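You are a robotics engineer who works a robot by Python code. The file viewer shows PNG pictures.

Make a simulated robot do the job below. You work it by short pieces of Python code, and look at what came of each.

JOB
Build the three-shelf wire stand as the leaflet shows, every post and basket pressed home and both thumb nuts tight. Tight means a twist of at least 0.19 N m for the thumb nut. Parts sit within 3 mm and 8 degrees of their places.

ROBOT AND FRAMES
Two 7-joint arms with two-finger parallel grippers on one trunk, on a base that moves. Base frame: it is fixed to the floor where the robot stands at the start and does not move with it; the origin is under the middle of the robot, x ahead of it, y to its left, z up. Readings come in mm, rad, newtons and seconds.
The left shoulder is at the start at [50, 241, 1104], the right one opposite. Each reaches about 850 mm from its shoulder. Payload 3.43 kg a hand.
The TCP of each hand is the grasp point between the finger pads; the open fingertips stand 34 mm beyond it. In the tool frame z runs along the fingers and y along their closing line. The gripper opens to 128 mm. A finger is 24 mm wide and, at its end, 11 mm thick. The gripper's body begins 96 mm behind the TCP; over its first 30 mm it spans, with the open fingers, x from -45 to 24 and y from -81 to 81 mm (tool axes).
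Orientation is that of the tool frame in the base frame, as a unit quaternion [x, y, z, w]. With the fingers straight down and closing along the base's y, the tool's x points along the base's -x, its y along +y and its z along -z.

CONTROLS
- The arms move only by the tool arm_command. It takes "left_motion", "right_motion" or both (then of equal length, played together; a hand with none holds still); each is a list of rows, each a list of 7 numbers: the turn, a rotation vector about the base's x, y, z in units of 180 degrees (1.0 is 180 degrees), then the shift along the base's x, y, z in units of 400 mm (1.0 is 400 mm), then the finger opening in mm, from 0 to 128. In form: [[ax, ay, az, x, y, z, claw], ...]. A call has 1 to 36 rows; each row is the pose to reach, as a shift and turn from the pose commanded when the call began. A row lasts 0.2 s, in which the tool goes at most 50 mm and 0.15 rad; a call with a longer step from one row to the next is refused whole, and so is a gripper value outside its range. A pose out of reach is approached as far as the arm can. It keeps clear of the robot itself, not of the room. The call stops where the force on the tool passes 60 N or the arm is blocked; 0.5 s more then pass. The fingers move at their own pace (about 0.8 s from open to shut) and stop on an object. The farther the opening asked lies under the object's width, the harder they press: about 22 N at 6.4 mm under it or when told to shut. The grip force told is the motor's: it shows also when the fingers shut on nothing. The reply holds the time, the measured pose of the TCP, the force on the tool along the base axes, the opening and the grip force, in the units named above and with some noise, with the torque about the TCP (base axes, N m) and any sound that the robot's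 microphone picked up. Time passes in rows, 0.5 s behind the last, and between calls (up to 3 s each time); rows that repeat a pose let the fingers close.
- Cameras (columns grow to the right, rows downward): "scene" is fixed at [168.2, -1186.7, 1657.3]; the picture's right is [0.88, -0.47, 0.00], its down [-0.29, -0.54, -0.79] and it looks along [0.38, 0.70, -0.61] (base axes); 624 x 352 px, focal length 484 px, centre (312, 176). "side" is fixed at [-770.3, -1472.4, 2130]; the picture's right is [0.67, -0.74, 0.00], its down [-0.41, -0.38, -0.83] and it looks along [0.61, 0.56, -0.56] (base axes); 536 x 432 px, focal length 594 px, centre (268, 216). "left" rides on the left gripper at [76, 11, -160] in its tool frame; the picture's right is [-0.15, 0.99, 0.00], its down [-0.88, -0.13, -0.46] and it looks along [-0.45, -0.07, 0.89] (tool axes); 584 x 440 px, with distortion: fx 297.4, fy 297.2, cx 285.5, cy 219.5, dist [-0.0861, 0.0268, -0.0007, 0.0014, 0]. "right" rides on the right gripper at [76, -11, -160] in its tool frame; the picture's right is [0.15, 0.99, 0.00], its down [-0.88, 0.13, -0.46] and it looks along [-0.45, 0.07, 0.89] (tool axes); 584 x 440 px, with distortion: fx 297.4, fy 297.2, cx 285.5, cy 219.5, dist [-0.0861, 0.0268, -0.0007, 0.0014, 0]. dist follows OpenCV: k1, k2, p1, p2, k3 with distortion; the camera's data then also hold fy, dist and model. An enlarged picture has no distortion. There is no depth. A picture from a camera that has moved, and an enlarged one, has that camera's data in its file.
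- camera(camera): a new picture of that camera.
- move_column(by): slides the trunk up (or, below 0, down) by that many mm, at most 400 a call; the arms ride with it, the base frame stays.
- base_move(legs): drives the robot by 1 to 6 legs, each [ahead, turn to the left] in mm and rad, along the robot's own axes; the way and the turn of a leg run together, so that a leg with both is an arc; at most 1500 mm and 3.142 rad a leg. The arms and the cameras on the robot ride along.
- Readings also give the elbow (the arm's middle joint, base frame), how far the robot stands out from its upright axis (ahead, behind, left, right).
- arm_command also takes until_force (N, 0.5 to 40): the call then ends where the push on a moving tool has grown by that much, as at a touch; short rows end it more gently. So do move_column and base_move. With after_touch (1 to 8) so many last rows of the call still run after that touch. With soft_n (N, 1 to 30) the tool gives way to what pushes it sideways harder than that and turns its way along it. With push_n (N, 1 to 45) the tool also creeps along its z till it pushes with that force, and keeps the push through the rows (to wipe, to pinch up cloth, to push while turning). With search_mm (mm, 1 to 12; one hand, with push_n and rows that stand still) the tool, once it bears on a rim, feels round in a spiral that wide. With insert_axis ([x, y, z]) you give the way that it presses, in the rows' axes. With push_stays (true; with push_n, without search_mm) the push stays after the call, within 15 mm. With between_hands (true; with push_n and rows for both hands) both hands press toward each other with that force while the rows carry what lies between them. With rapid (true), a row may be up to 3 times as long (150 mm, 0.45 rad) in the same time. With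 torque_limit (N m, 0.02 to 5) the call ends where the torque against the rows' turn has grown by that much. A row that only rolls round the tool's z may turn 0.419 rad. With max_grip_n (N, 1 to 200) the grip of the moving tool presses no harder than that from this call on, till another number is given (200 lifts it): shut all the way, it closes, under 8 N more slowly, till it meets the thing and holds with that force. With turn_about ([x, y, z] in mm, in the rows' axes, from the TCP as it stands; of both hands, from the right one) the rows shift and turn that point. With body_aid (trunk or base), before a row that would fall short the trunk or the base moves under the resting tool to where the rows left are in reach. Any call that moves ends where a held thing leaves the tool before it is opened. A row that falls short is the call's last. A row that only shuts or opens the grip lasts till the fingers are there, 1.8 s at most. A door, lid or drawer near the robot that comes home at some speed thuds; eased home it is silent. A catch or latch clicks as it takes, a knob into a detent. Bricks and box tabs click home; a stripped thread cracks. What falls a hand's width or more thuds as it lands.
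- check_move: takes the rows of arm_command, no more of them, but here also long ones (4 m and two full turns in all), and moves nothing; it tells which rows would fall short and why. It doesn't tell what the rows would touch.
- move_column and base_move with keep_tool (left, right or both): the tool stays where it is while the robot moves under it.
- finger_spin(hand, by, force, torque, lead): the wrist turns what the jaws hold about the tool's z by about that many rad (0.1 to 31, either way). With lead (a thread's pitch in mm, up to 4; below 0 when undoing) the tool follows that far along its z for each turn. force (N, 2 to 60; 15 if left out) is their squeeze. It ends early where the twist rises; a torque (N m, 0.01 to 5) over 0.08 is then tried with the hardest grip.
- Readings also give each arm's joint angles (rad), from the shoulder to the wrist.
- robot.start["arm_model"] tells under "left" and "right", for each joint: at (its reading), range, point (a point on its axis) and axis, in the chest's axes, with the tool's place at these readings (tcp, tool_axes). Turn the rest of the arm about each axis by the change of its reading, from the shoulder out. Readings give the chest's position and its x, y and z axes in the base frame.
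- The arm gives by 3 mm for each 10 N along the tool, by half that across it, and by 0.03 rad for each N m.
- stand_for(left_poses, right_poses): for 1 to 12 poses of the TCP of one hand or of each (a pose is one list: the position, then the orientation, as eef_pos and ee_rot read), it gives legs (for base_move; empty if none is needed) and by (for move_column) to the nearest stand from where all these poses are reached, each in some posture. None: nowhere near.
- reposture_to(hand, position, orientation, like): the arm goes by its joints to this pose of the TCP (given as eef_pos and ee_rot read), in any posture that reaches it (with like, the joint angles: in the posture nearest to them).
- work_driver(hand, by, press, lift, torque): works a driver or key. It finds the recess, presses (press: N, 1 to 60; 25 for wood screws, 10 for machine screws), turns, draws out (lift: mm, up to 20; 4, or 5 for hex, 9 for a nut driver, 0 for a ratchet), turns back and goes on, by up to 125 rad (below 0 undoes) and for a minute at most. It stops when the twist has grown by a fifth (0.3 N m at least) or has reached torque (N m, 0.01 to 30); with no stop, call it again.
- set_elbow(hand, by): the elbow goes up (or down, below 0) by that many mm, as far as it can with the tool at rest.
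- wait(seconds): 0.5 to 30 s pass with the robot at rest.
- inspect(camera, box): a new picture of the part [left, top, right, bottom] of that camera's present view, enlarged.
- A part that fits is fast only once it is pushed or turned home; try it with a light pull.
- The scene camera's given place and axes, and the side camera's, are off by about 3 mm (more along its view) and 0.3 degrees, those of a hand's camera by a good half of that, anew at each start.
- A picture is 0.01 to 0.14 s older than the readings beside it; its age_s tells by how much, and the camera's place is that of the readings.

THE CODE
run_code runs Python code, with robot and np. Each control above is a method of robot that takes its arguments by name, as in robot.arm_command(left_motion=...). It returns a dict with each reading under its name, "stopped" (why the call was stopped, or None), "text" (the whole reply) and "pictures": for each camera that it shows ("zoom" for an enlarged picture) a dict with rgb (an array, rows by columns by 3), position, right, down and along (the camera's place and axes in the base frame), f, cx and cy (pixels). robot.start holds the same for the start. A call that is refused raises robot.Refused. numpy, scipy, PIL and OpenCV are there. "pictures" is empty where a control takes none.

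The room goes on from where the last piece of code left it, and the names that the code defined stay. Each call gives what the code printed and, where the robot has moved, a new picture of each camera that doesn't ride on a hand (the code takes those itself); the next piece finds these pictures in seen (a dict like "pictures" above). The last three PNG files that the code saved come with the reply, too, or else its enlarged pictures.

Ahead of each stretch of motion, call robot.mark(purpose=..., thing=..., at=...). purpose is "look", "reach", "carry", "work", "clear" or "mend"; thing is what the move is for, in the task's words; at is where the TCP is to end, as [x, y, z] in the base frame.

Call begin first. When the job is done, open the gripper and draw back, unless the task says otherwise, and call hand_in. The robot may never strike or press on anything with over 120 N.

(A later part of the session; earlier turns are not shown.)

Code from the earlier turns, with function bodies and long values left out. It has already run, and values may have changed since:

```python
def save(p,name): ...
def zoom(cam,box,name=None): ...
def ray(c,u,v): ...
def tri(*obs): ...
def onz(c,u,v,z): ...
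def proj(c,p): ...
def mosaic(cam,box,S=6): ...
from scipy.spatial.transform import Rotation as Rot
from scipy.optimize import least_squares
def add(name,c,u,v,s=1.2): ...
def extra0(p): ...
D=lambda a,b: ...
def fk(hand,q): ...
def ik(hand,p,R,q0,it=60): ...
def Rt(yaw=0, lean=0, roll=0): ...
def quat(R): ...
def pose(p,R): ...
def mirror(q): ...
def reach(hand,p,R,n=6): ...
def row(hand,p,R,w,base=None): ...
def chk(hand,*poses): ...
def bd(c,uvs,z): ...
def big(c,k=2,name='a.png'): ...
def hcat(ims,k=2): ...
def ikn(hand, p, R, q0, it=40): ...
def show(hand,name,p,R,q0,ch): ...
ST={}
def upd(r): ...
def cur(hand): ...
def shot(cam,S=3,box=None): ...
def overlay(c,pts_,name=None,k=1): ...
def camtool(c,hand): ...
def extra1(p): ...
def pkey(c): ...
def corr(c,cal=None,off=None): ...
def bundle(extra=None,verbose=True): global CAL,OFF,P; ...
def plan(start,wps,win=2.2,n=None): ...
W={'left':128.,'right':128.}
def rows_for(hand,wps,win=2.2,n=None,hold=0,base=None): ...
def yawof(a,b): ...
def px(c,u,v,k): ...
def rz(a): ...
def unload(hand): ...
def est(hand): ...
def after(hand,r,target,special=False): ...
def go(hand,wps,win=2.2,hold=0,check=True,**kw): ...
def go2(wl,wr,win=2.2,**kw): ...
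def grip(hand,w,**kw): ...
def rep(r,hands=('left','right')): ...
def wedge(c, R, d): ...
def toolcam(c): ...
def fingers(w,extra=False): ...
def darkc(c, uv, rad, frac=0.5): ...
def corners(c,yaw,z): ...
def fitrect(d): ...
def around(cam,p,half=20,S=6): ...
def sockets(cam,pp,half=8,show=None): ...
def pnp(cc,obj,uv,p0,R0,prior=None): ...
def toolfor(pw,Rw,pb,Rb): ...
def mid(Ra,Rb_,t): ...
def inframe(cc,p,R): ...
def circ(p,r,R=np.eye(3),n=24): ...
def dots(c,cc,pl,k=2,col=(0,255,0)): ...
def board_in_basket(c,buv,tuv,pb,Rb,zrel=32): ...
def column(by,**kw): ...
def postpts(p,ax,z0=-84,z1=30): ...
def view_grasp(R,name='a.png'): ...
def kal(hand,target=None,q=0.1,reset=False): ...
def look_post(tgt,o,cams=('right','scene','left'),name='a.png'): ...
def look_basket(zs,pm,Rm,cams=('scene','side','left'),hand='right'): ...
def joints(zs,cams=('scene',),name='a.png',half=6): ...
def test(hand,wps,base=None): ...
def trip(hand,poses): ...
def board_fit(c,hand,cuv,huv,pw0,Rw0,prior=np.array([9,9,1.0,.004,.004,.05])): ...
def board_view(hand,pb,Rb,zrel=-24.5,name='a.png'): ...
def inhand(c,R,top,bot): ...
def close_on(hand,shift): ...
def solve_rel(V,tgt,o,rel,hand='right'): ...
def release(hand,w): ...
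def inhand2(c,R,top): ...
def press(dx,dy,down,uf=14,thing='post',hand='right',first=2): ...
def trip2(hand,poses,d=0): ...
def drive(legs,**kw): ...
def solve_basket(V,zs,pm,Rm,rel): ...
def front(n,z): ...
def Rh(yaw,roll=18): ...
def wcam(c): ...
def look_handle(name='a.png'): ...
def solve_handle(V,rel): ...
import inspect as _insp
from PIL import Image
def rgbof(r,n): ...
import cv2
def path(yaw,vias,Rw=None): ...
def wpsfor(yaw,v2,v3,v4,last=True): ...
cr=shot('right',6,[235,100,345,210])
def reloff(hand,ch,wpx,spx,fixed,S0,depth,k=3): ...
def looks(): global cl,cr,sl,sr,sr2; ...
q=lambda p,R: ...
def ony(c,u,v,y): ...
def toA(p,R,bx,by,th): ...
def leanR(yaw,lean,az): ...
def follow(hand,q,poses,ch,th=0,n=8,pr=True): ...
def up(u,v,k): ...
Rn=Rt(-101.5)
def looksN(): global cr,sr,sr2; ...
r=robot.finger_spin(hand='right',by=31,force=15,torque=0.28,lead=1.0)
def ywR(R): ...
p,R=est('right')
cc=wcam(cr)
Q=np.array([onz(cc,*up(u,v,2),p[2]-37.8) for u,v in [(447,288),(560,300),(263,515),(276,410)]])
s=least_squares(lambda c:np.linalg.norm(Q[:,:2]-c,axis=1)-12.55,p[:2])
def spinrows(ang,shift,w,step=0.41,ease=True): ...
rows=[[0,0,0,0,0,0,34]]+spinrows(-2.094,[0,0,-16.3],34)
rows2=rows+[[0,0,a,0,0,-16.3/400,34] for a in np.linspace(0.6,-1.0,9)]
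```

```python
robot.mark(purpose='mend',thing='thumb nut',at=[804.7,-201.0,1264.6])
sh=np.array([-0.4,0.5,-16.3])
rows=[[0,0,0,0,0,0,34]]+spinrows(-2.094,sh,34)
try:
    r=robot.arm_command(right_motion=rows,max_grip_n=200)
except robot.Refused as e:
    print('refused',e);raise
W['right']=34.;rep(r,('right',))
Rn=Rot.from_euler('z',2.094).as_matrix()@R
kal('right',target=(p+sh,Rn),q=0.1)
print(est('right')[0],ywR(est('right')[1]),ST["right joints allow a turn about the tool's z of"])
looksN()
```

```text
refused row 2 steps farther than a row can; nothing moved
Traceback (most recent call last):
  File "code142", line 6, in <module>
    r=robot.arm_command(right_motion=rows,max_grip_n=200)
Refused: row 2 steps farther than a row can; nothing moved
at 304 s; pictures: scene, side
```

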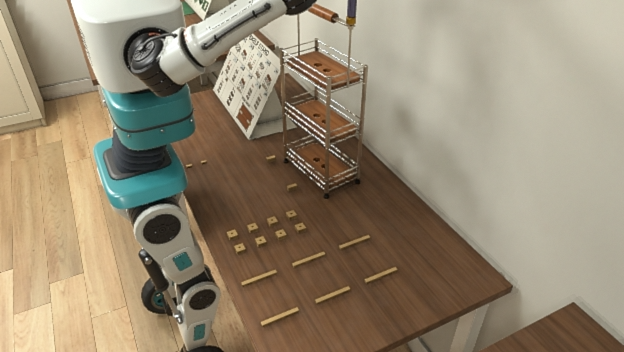

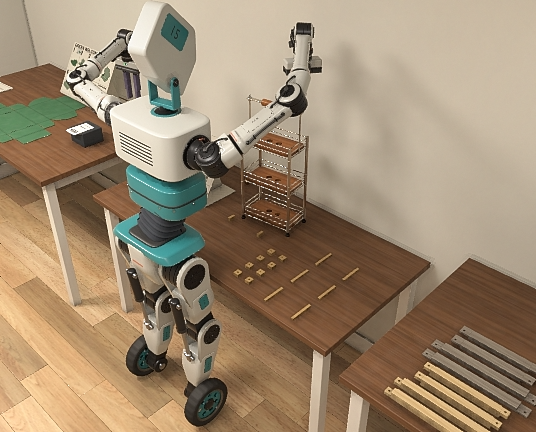

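```python
def rr(a,s,w): return [0,0,float(-a/np.pi)]+(np.array(s,float)/400).tolist()+[w]
rows=[rr(0,[0,0,0],34)]+[rr(-0.4135*i,[0,0,0],34) for i in range(1,5)]+[rr(-1.654-0.1467*i,sh*t,34) for i,t in ((1,0.4),(2,0.8),(3,1.0))]
r=robot.arm_command(right_motion=rows,max_grip_n=200)
W['right']=34.;rep(r,('right',))
Rn=Rot.from_euler('z',2.094).as_matrix()@R
kal('right',target=(p+sh,Rn),q=0.1)
print(est('right')[0],ywR(est('right')[1]),ST["right joints allow a turn about the tool's z of"])
looksN()
```

```text
t=306.4 stopped=None
 right p=[803.8, -201.3, 1265.2] F=[-0.7, 0.3, 0.6] T=[0.0, 0.0, 0.02] w=34.0 gf=0.0 q=[2.19, 0.43, -1.78, 1.06, -1.11, 1.89, -2.45]
 chest [279.4, 0.5, 1232.7] []
[ 804.2 -201.2 1264.9] -3.314136048966743 [5.585, -0.524]
at 306 s; pictures: scene, side, a.png
```

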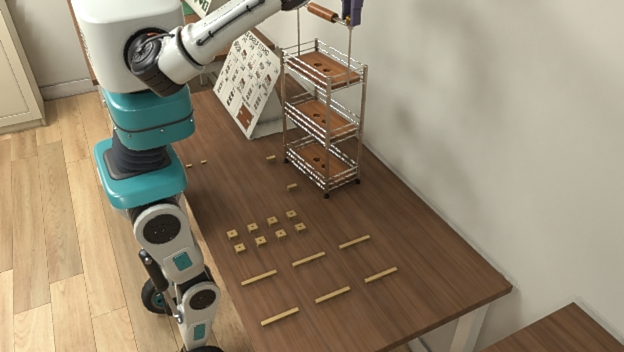

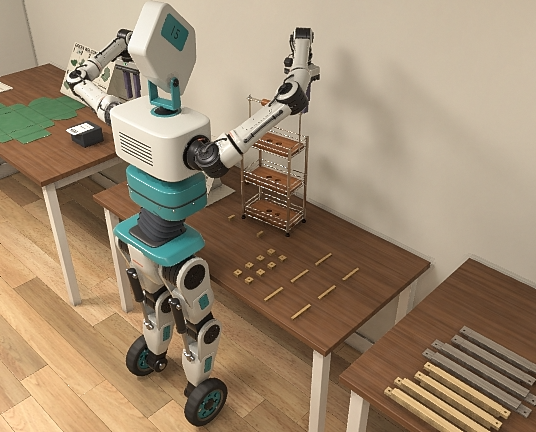

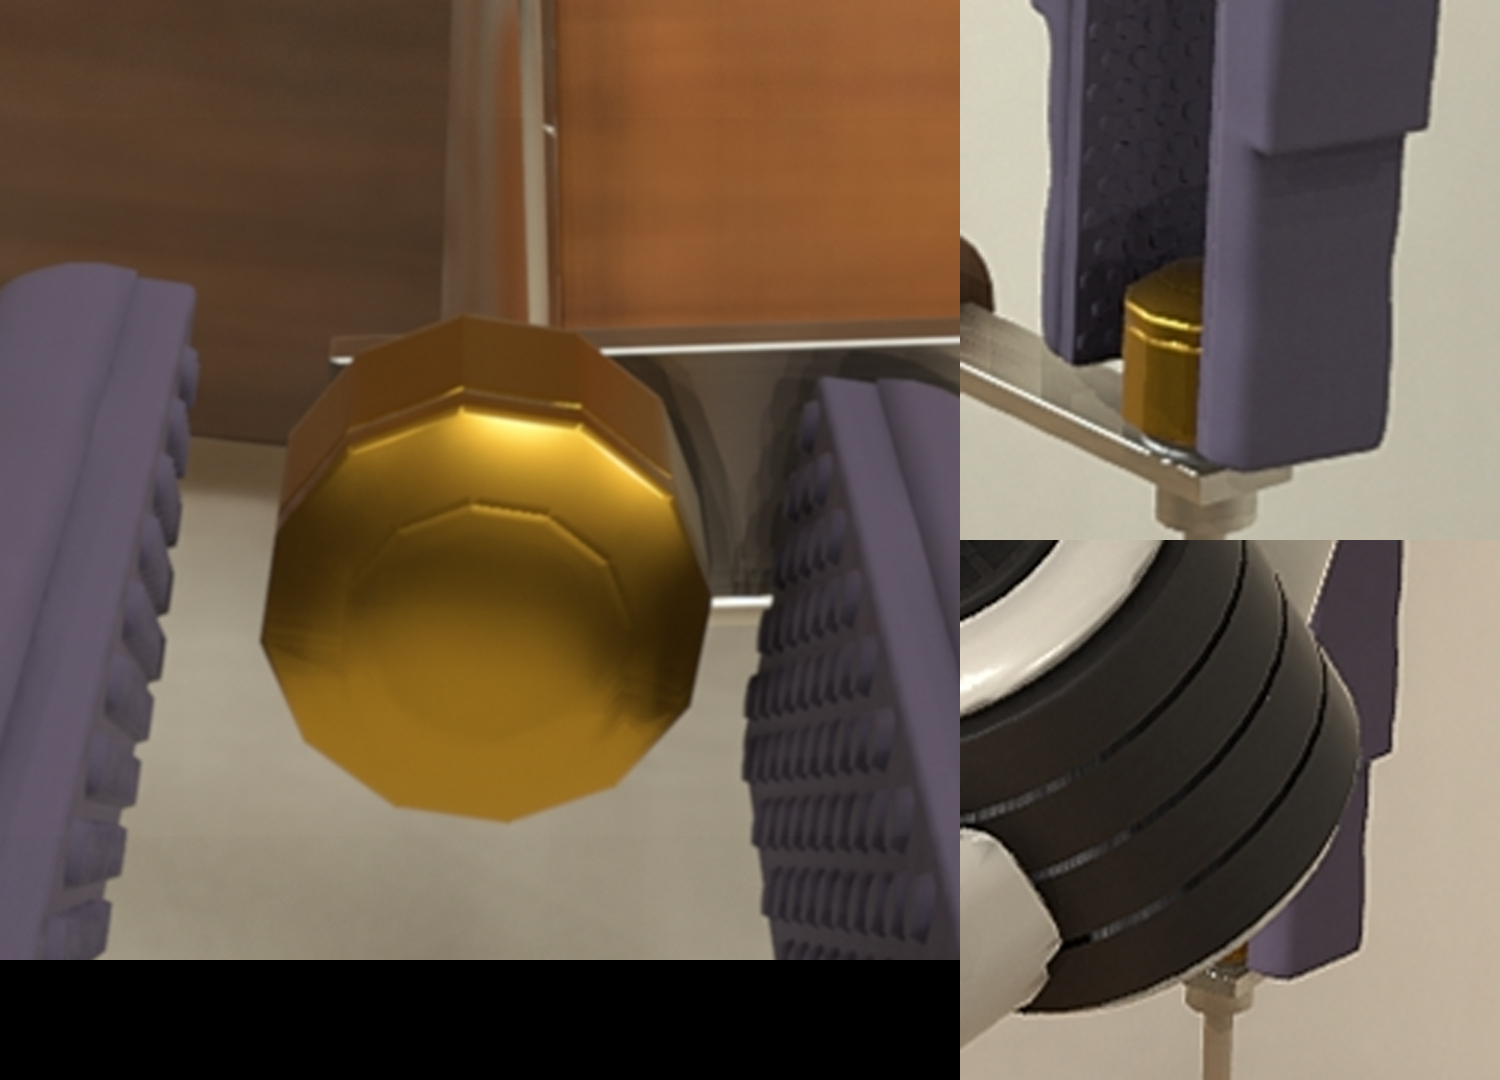

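```python
robot.mark(purpose='work',thing='thumb nut',at=[804.8,-201.0,1262])
s=[0.8,0.3,0]
r=robot.arm_command(right_motion=[rr(0,s,29),rr(0,s,0)]);rep(r,('right',))
def stroke(hand,ang,step=0.41,tl=0.25,w=0):
    n=int(np.ceil(abs(ang)/step))
    kw={hand+'_motion':[rr(ang*i/n,[0,0,0],w) for i in range(1,n+1)]}
    if tl: kw['torque_limit']=tl
    r=robot.arm_command(**kw);rep(r,(hand,))
    print('  yaw',round(ywR(cur(hand)[1]),1),[l for l in r['text'].split('\n') if 'heard' in l or 'stopped' in l])
    return r
r=stroke('right',5.236)
W['right']=0.
looksN()
```

```text
t=307.6 stopped=None
 right p=[804.3, -200.8, 1265.2] F=[-0.7, -0.6, 0.4] T=[-0.03, -0.01, 0.0] w=24.1 gf=22.3 q=[2.19, 0.43, -1.78, 1.05, -1.11, 1.9, -2.45]
 chest [279.3, 0.5, 1232.7] []
t=311.1 stopped=None
 right p=[805.2, -199.4, 1264.0] F=[-1.6, 0.7, -3.0] T=[-0.01, -0.05, 0.04] w=24.1 gf=22.0 q=[2.44, 0.31, -2.33, 1.05, -0.68, 1.68, 2.62]
 chest [279.5, 0.5, 1232.7] []
  yaw 56.7 []
at 311 s; pictures: scene, side, a.png
```

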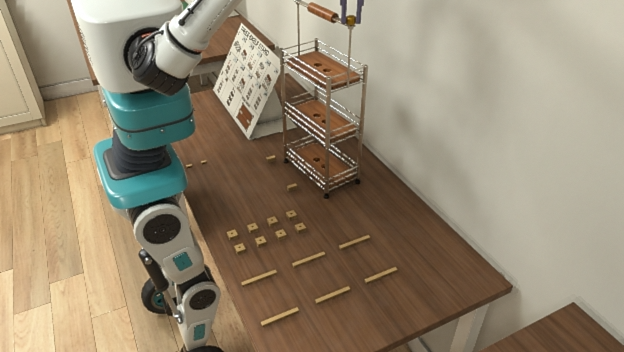

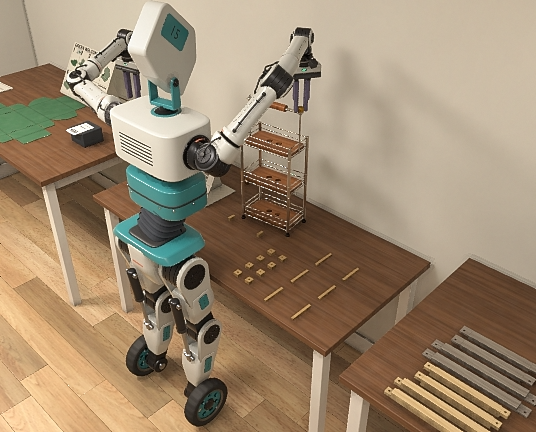

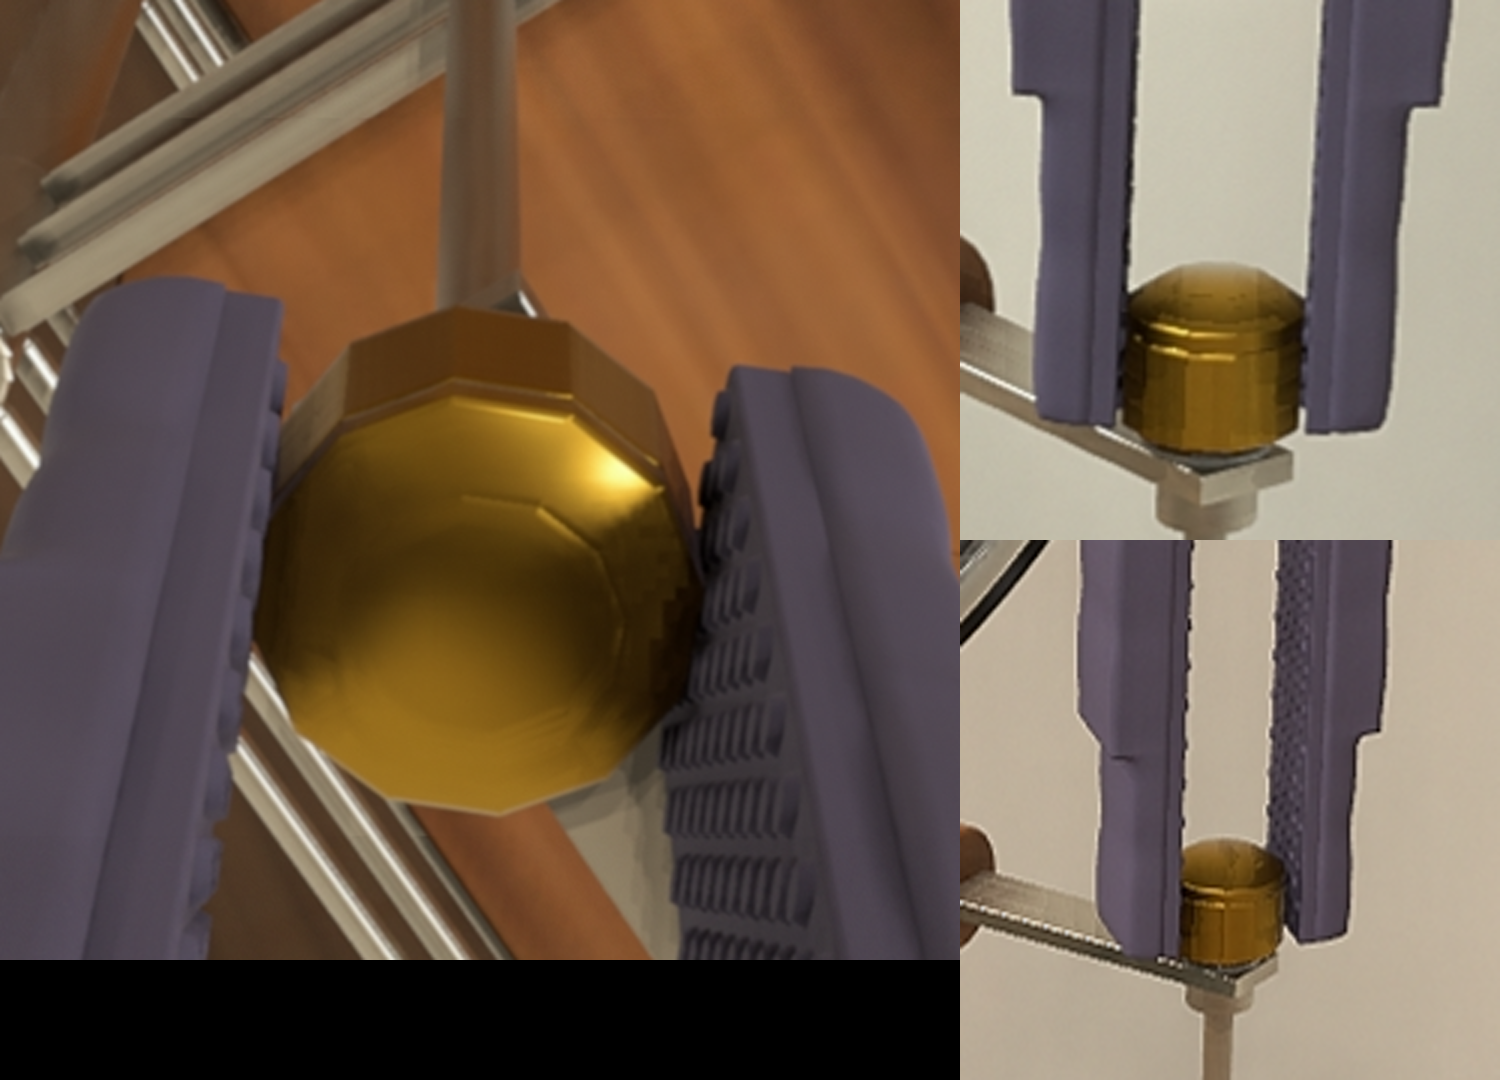

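```python
def rewind(hand,ang,s,wopen=32):
    n=int(np.ceil((abs(ang)-0.14)/0.415));a1=ang-0.14
    rows=[rr(0,[0,0,0],wopen)]+[rr(-a1*i/n,[0,0,0],wopen) for i in range(1,n+1)]+[rr(-ang,s,wopen),rr(-ang,s,0)]
    r=robot.arm_command(**{hand+'_motion':rows});rep(r,(hand,));return r
r=rewind('right',5.236,[0,0,-0.5])
r=stroke('right',5.236)
looksN()
```

```text
t=316.3 stopped=None
 right p=[804.5, -201.3, 1265.7] F=[-2.7, -0.5, 1.5] T=[-0.03, 0.06, 0.02] w=24.1 gf=21.9 q=[2.17, 0.43, -1.74, 1.05, -1.13, 1.91, -2.44]
 chest [278.1, -0.3, 1232.9] []
t=319.3 stopped=None
 right p=[803.5, -199.8, 1264.6] F=[-1.5, -2.2, 0.9] T=[-0.12, -0.01, 0.0] w=24.1 gf=22.2 q=[2.43, 0.31, -2.32, 1.05, -0.7, 1.69, 2.63]
 chest [278.6, -0.5, 1233.1] ['heard: pop']
  yaw 56.3 ['heard: pop']
at 319 s; pictures: scene, side, a.png
```

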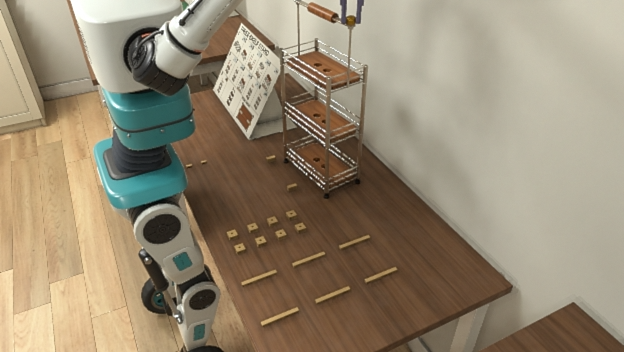

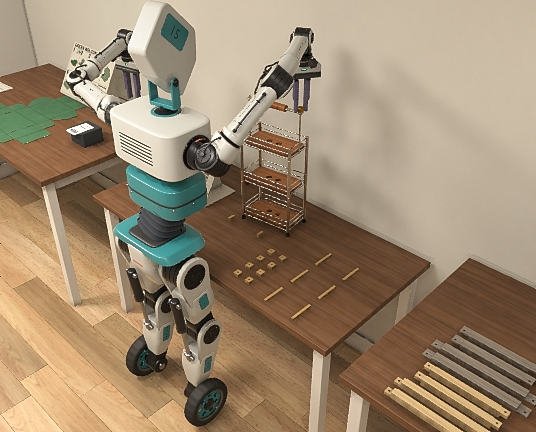

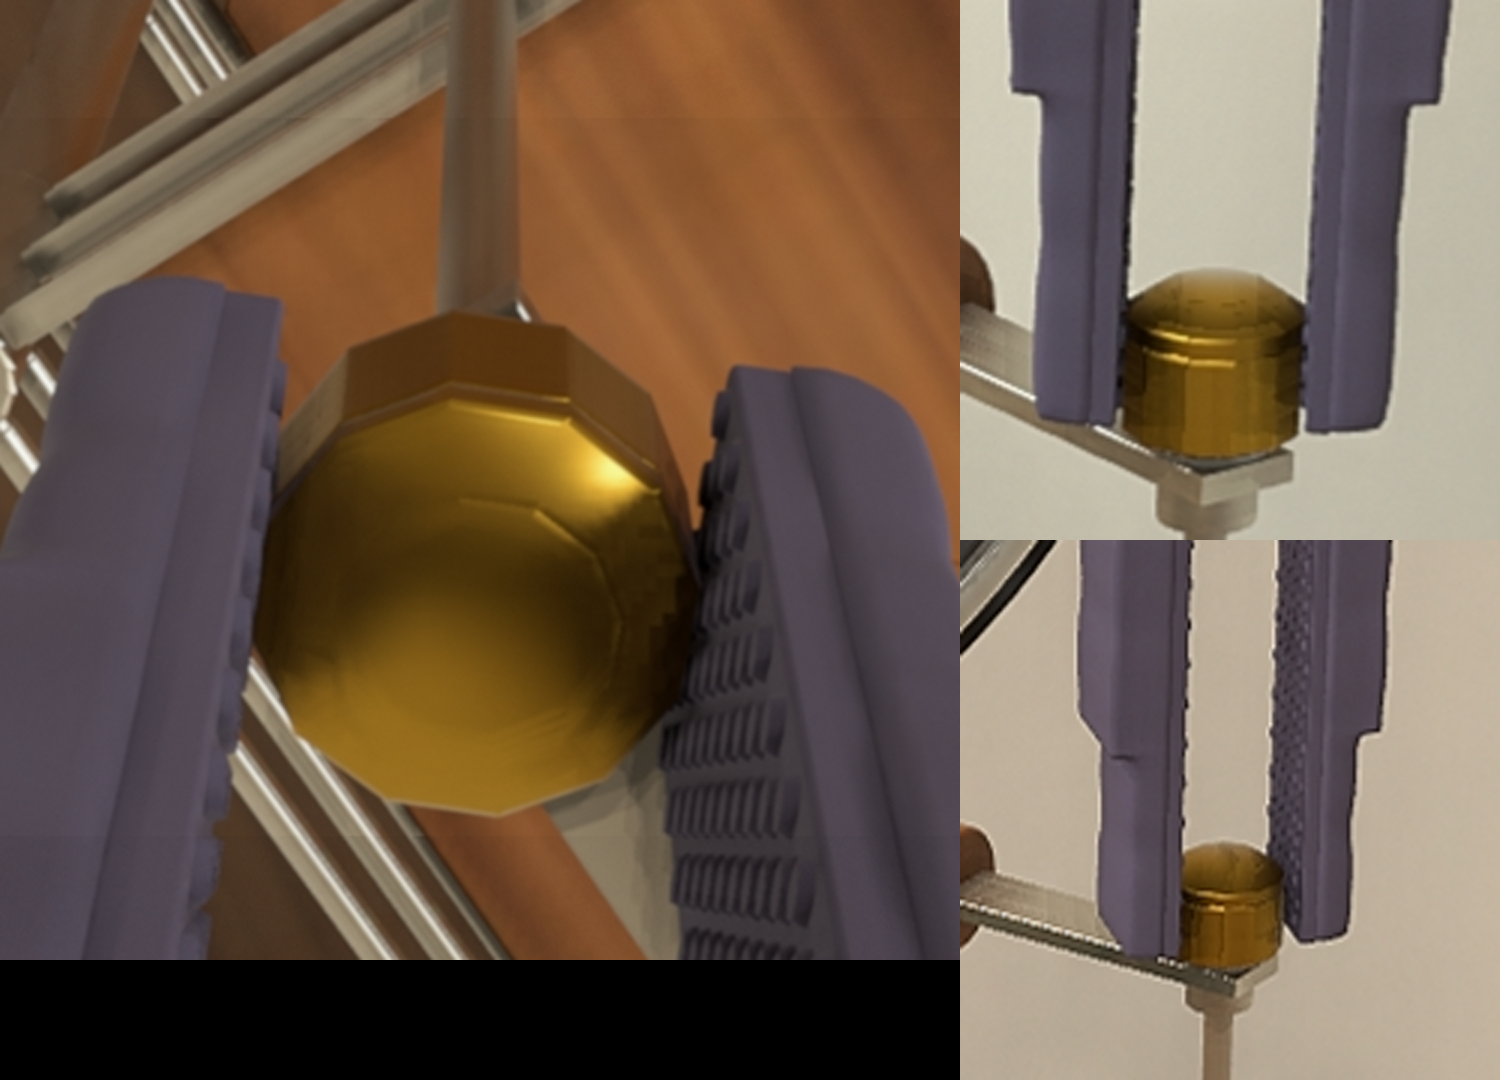

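```python
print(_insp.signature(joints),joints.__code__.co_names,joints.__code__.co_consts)
print(r['text'])
s1=mosaic('scene',[275,30,375,200],6);s2=mosaic('side',[232,115,316,240],6)
print(s1['rgb'].shape,s2['rgb'].shape)
Image.fromarray(cv2.resize(s1['rgb'],None,fx=1.8,fy=1.8,interpolation=cv2.INTER_CUBIC)).save('s1.png')
Image.fromarray(cv2.resize(s2['rgb'],None,fx=2.4,fy=2.4,interpolation=cv2.INTER_CUBIC)).save('s2.png')
```

```text
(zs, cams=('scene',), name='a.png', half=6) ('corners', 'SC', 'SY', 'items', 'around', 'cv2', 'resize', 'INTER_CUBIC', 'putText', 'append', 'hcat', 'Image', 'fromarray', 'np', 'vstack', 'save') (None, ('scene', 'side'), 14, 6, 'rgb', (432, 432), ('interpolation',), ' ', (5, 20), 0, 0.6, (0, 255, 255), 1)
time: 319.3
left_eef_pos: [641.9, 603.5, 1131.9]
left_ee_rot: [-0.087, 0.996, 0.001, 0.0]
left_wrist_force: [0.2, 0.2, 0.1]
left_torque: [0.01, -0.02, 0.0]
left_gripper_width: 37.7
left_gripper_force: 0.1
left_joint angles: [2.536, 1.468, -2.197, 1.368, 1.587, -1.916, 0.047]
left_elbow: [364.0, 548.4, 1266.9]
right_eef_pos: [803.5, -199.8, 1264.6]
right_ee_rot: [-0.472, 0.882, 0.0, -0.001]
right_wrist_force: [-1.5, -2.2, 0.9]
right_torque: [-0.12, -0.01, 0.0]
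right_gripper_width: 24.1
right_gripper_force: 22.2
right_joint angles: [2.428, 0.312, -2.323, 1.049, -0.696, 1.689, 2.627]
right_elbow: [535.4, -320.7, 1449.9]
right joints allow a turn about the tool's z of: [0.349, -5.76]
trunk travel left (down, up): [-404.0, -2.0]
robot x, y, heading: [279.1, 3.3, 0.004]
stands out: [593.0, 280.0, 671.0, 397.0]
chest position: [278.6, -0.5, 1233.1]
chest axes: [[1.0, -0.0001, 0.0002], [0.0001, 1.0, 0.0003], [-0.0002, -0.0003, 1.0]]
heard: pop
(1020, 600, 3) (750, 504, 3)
at 319 s; pictures: s1.png, s2.png
```

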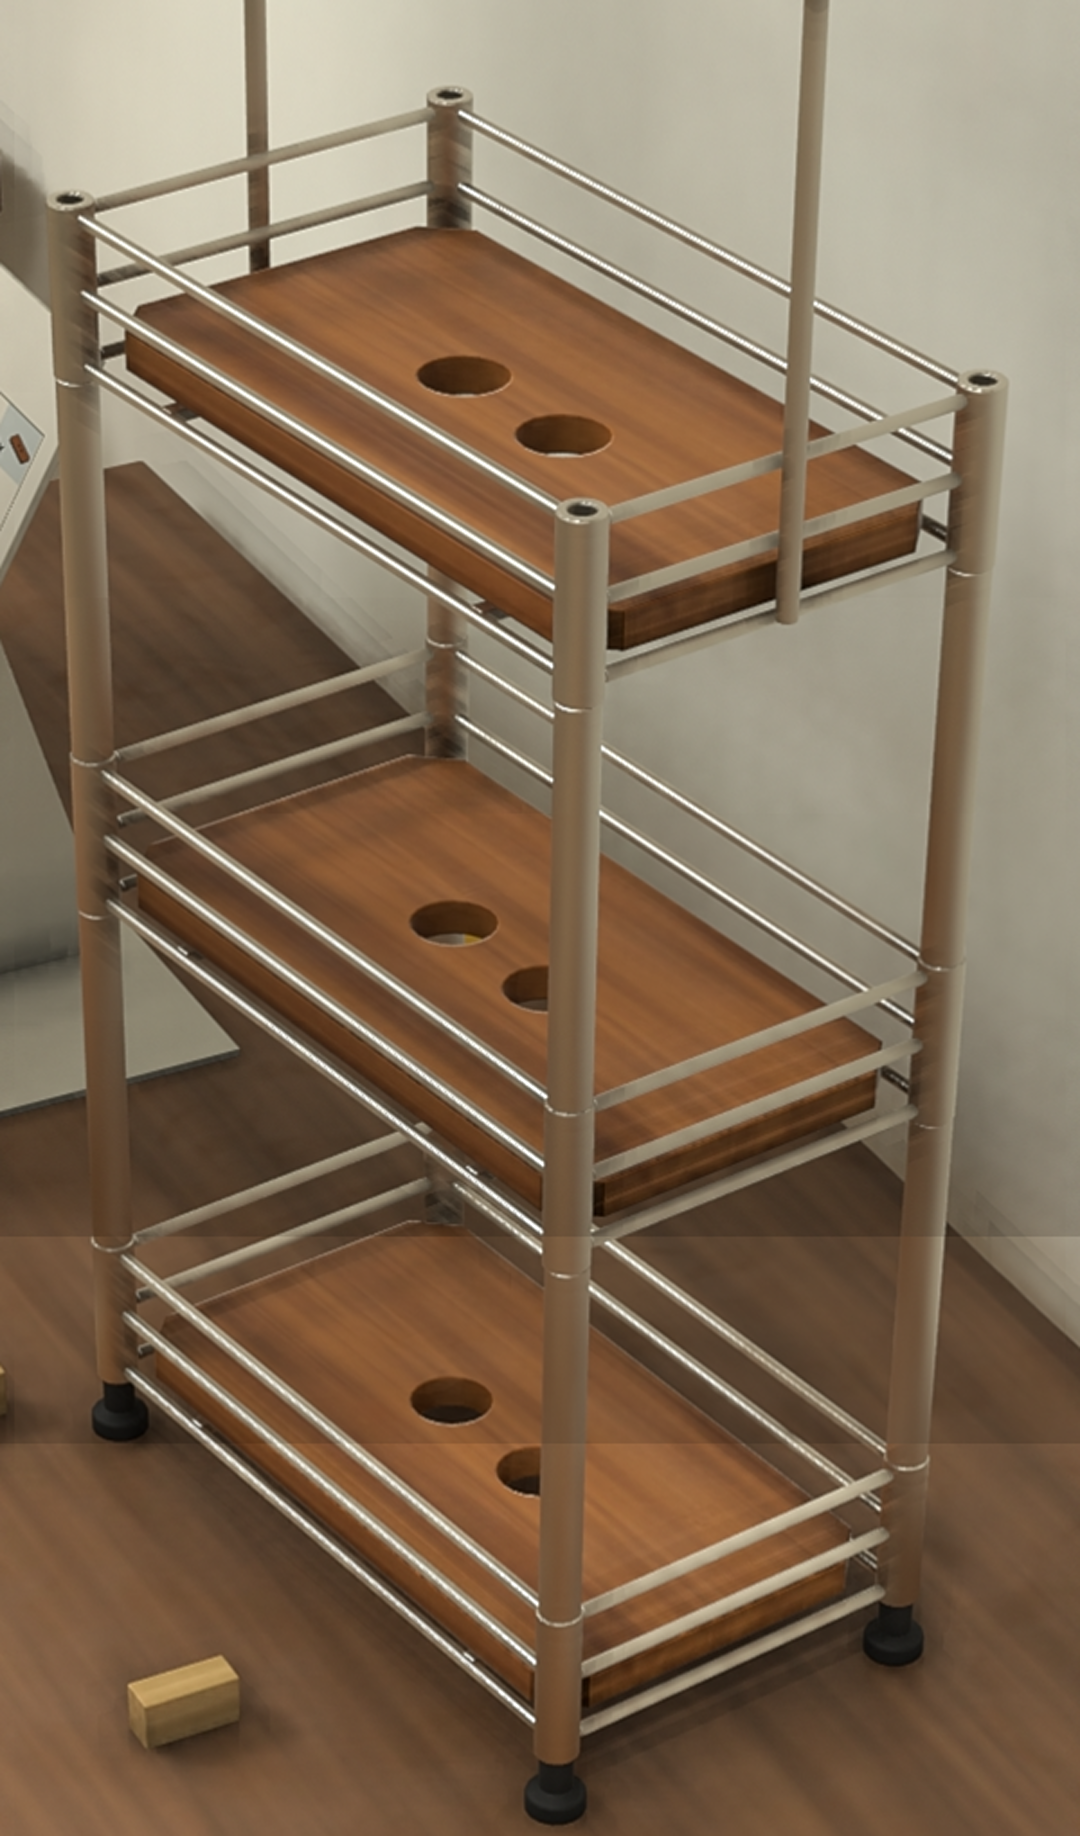

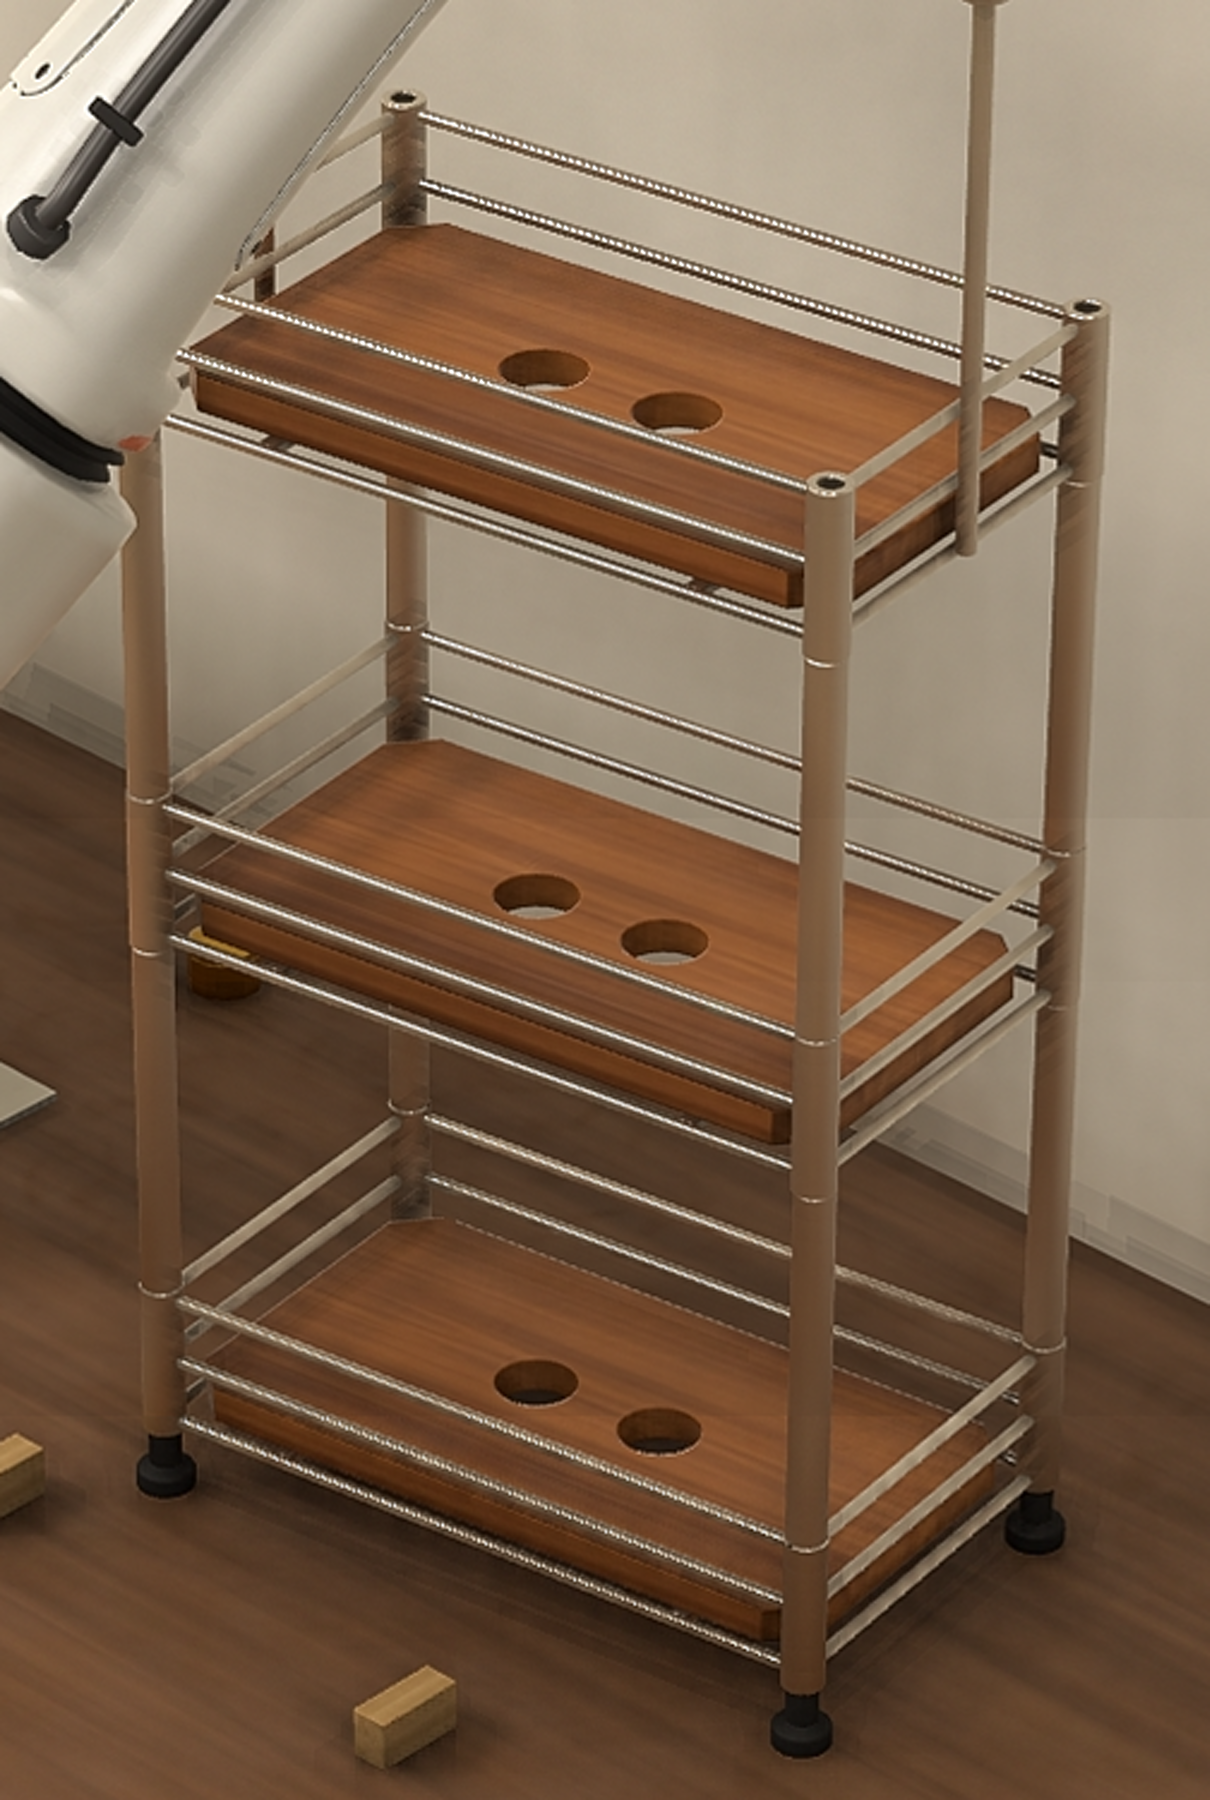

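```python
r=rewind('right',5.236,[-0.4,0,-1.0])
print([l for l in r['text'].split('\n') if 'heard' in l])
def stroke2(hand,angs,tl,w=0):
    kw={hand+'_motion':[rr(a,[0,0,0],w) for a in angs],'torque_limit':tl}
    r=robot.arm_command(**kw);rep(r,(hand,))
    print('  yaw',round(ywR(cur(hand)[1]),1),[l for l in r['text'].split('\n') if 'heard' in l or 'stopped' in l])
    return r
angs=list(np.cumsum([0.3]+[0.4]*8+[0.3,0.25,0.25,0.25,0.25,0.236,0.2]))
print(angs[-1])
r=stroke2('right',angs,0.22)
looksN()
```

```text
t=323.9 stopped=None
 right p=[805.1, -200.4, 1263.7] F=[0.0, 0.1, -0.3] T=[-0.05, 0.01, 0.04] w=24.1 gf=21.9 q=[2.17, 0.44, -1.74, 1.05, -1.14, 1.91, -2.44]
 chest [277.7, 0.7, 1231.8] []
[]
5.235999999999999
t=327.5 stopped=None
 right p=[803.9, -199.9, 1262.8] F=[0.2, -1.7, 0.1] T=[-0.02, -0.02, -0.02] w=24.1 gf=22.2 q=[2.44, 0.3, -2.35, 1.06, -0.68, 1.68, 2.62]
 chest [279.0, -0.6, 1232.1] []
  yaw 56.5 []
at 327 s; pictures: scene, side, a.png
```

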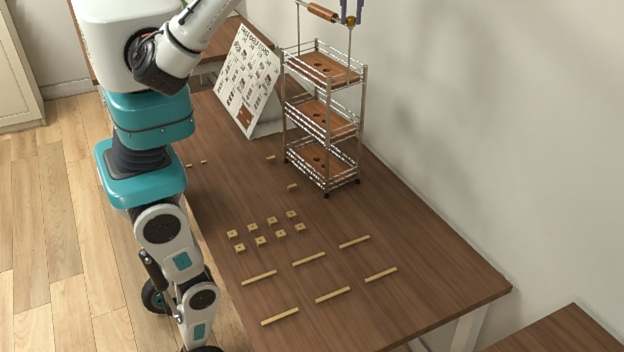

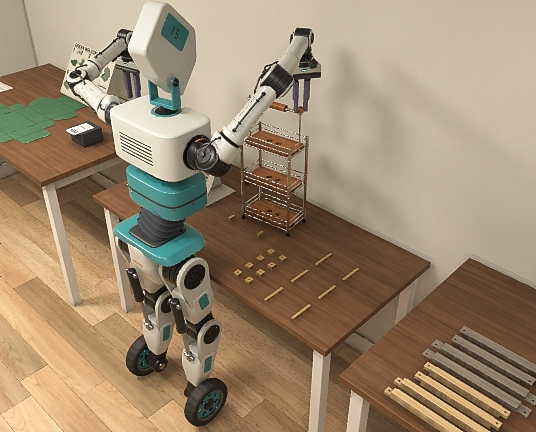

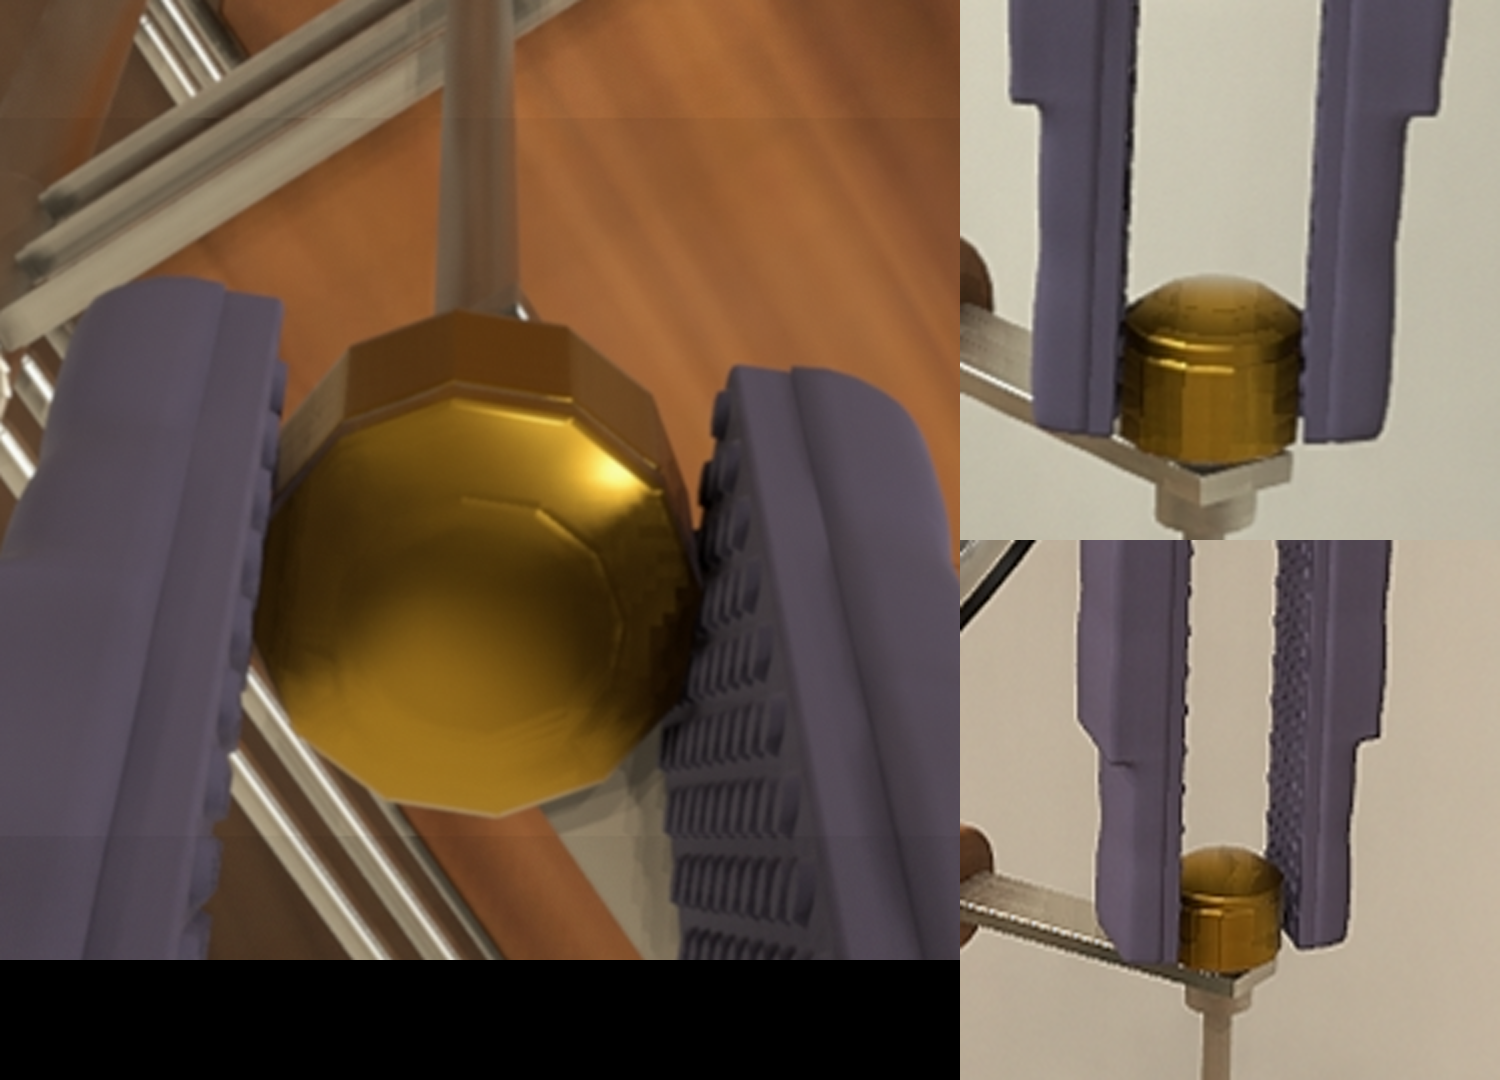

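```python
r=rewind('right',5.236,[0,-0.1,0])
print([l for l in r['text'].split('\n') if 'heard' in l])
angs=list(np.arange(1,37)*0.145)
r=stroke2('right',angs,0.25)
print(r['text'][r['text'].find('right_eef'):][:600])
looksN()
```

```text
t=331.6 stopped=None
 right p=[805.0, -199.7, 1264.0] F=[-1.0, -0.2, 1.1] T=[0.03, -0.01, 0.01] w=24.3 gf=22.1 q=[2.18, 0.44, -1.76, 1.06, -1.12, 1.9, -2.44]
 chest [278.6, -0.3, 1232.1] []
[]
t=341.2 stopped=stopped in row 33 (right hand): the torque grew by the amount asked; the commanded pose is now the measured one
 right p=[805.4, -199.6, 1263.1] F=[1.0, -0.3, 0.4] T=[-0.04, 0.03, -0.1] w=24.3 gf=21.8 q=[2.4, 0.34, -2.25, 1.05, -0.76, 1.71, 2.06]
 chest [278.9, 0.1, 1230.7] ['stopped in row 33 (right hand): the torque grew by the amount asked; the commanded pose is now the measured one']
  yaw 90.3 ['stopped in row 33 (right hand): the torque grew by the amount asked; the commanded pose is now the measured one']
right_eef_pos: [805.4, -199.6, 1263.1]
right_ee_rot: [0.709, -0.705, 0.0, -0.001]
right_wrist_force: [1.0, -0.3, 0.4]
right_torque: [-0.04, 0.03, -0.1]
right_gripper_width: 24.3
right_gripper_force: 21.8
right_joint angles: [2.4, 0.339, -2.246, 1.054, -0.757, 1.712, 2.065]
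right_elbow: [539.4, -328.3, 1441.7]
right joints allow a turn about the tool's z of: [1.047, -5.236]
trunk travel left (down, up): [-403.0, -2.0]
robot x, y, heading: [279.1, 3.3, 0.004]
stands out: [591.0, 280.0, 672.0, 404.0]
chest position: [278.9, 0.1, 1230.7]
chest axes: [[1.0, -0.0001, 0.0], [0.0001, 1.0, 0.0], [0.0,
at 341 s; pictures: scene, side, a.png
```

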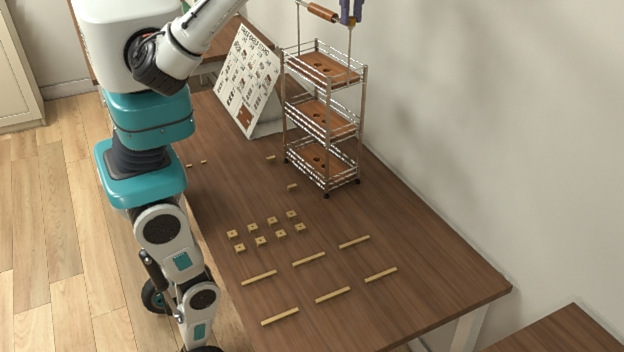

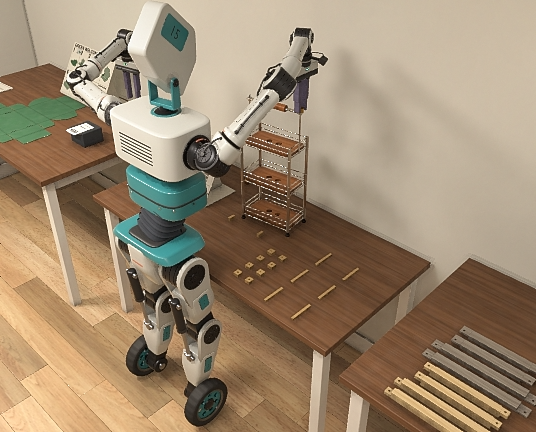

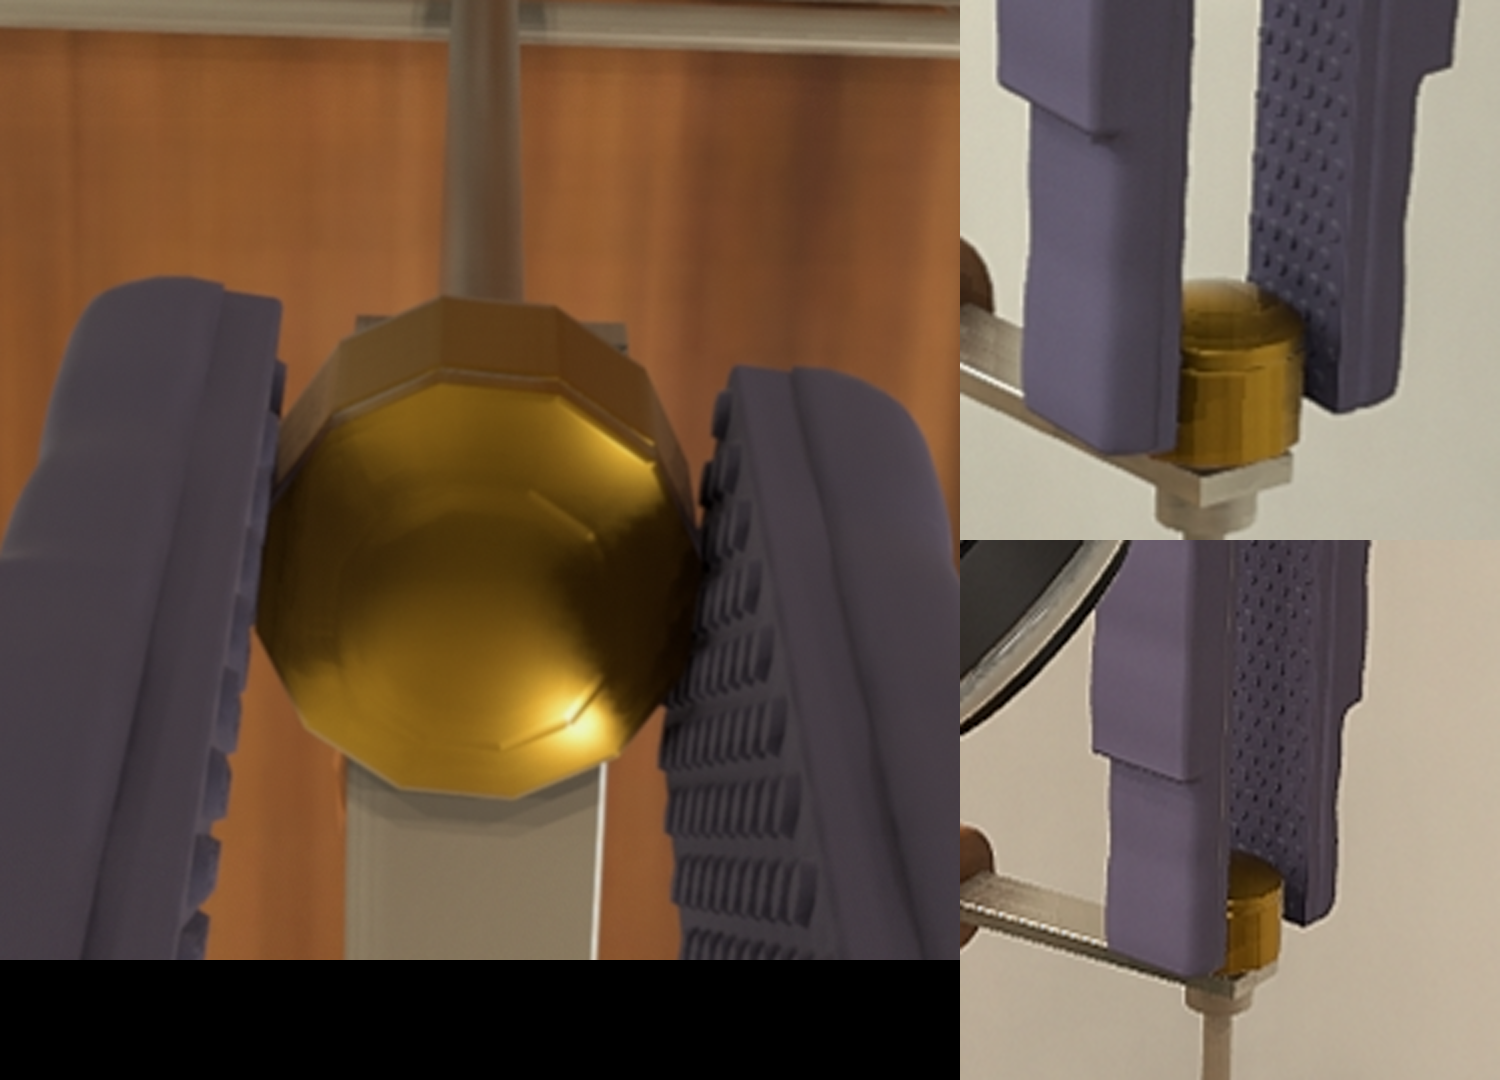

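```python
r=stroke2('right',[0.018,0.036,0.054,0.07,0.07,0.07],0.42)
print(ST['right_torque'],ST.get('right_mean force'))
```

```text
t=343.2 stopped=None
 right p=[805.8, -199.6, 1263.2] F=[-1.6, 0.6, -6.5] T=[0.02, -0.01, 0.14] w=24.3 gf=21.7 q=[2.4, 0.33, -2.25, 1.05, -0.75, 1.71, 2.12]
 chest [279.1, 0.0, 1230.7] ['left_mean force: [0.06, -0.12, -0.4]', 'right_mean force: [-1.93, 0.55, -5.9]']
  yaw 87.1 []
[0.02, -0.01, 0.14] [-1.93, 0.55, -5.9]
at 343 s; pictures: scene, side
```

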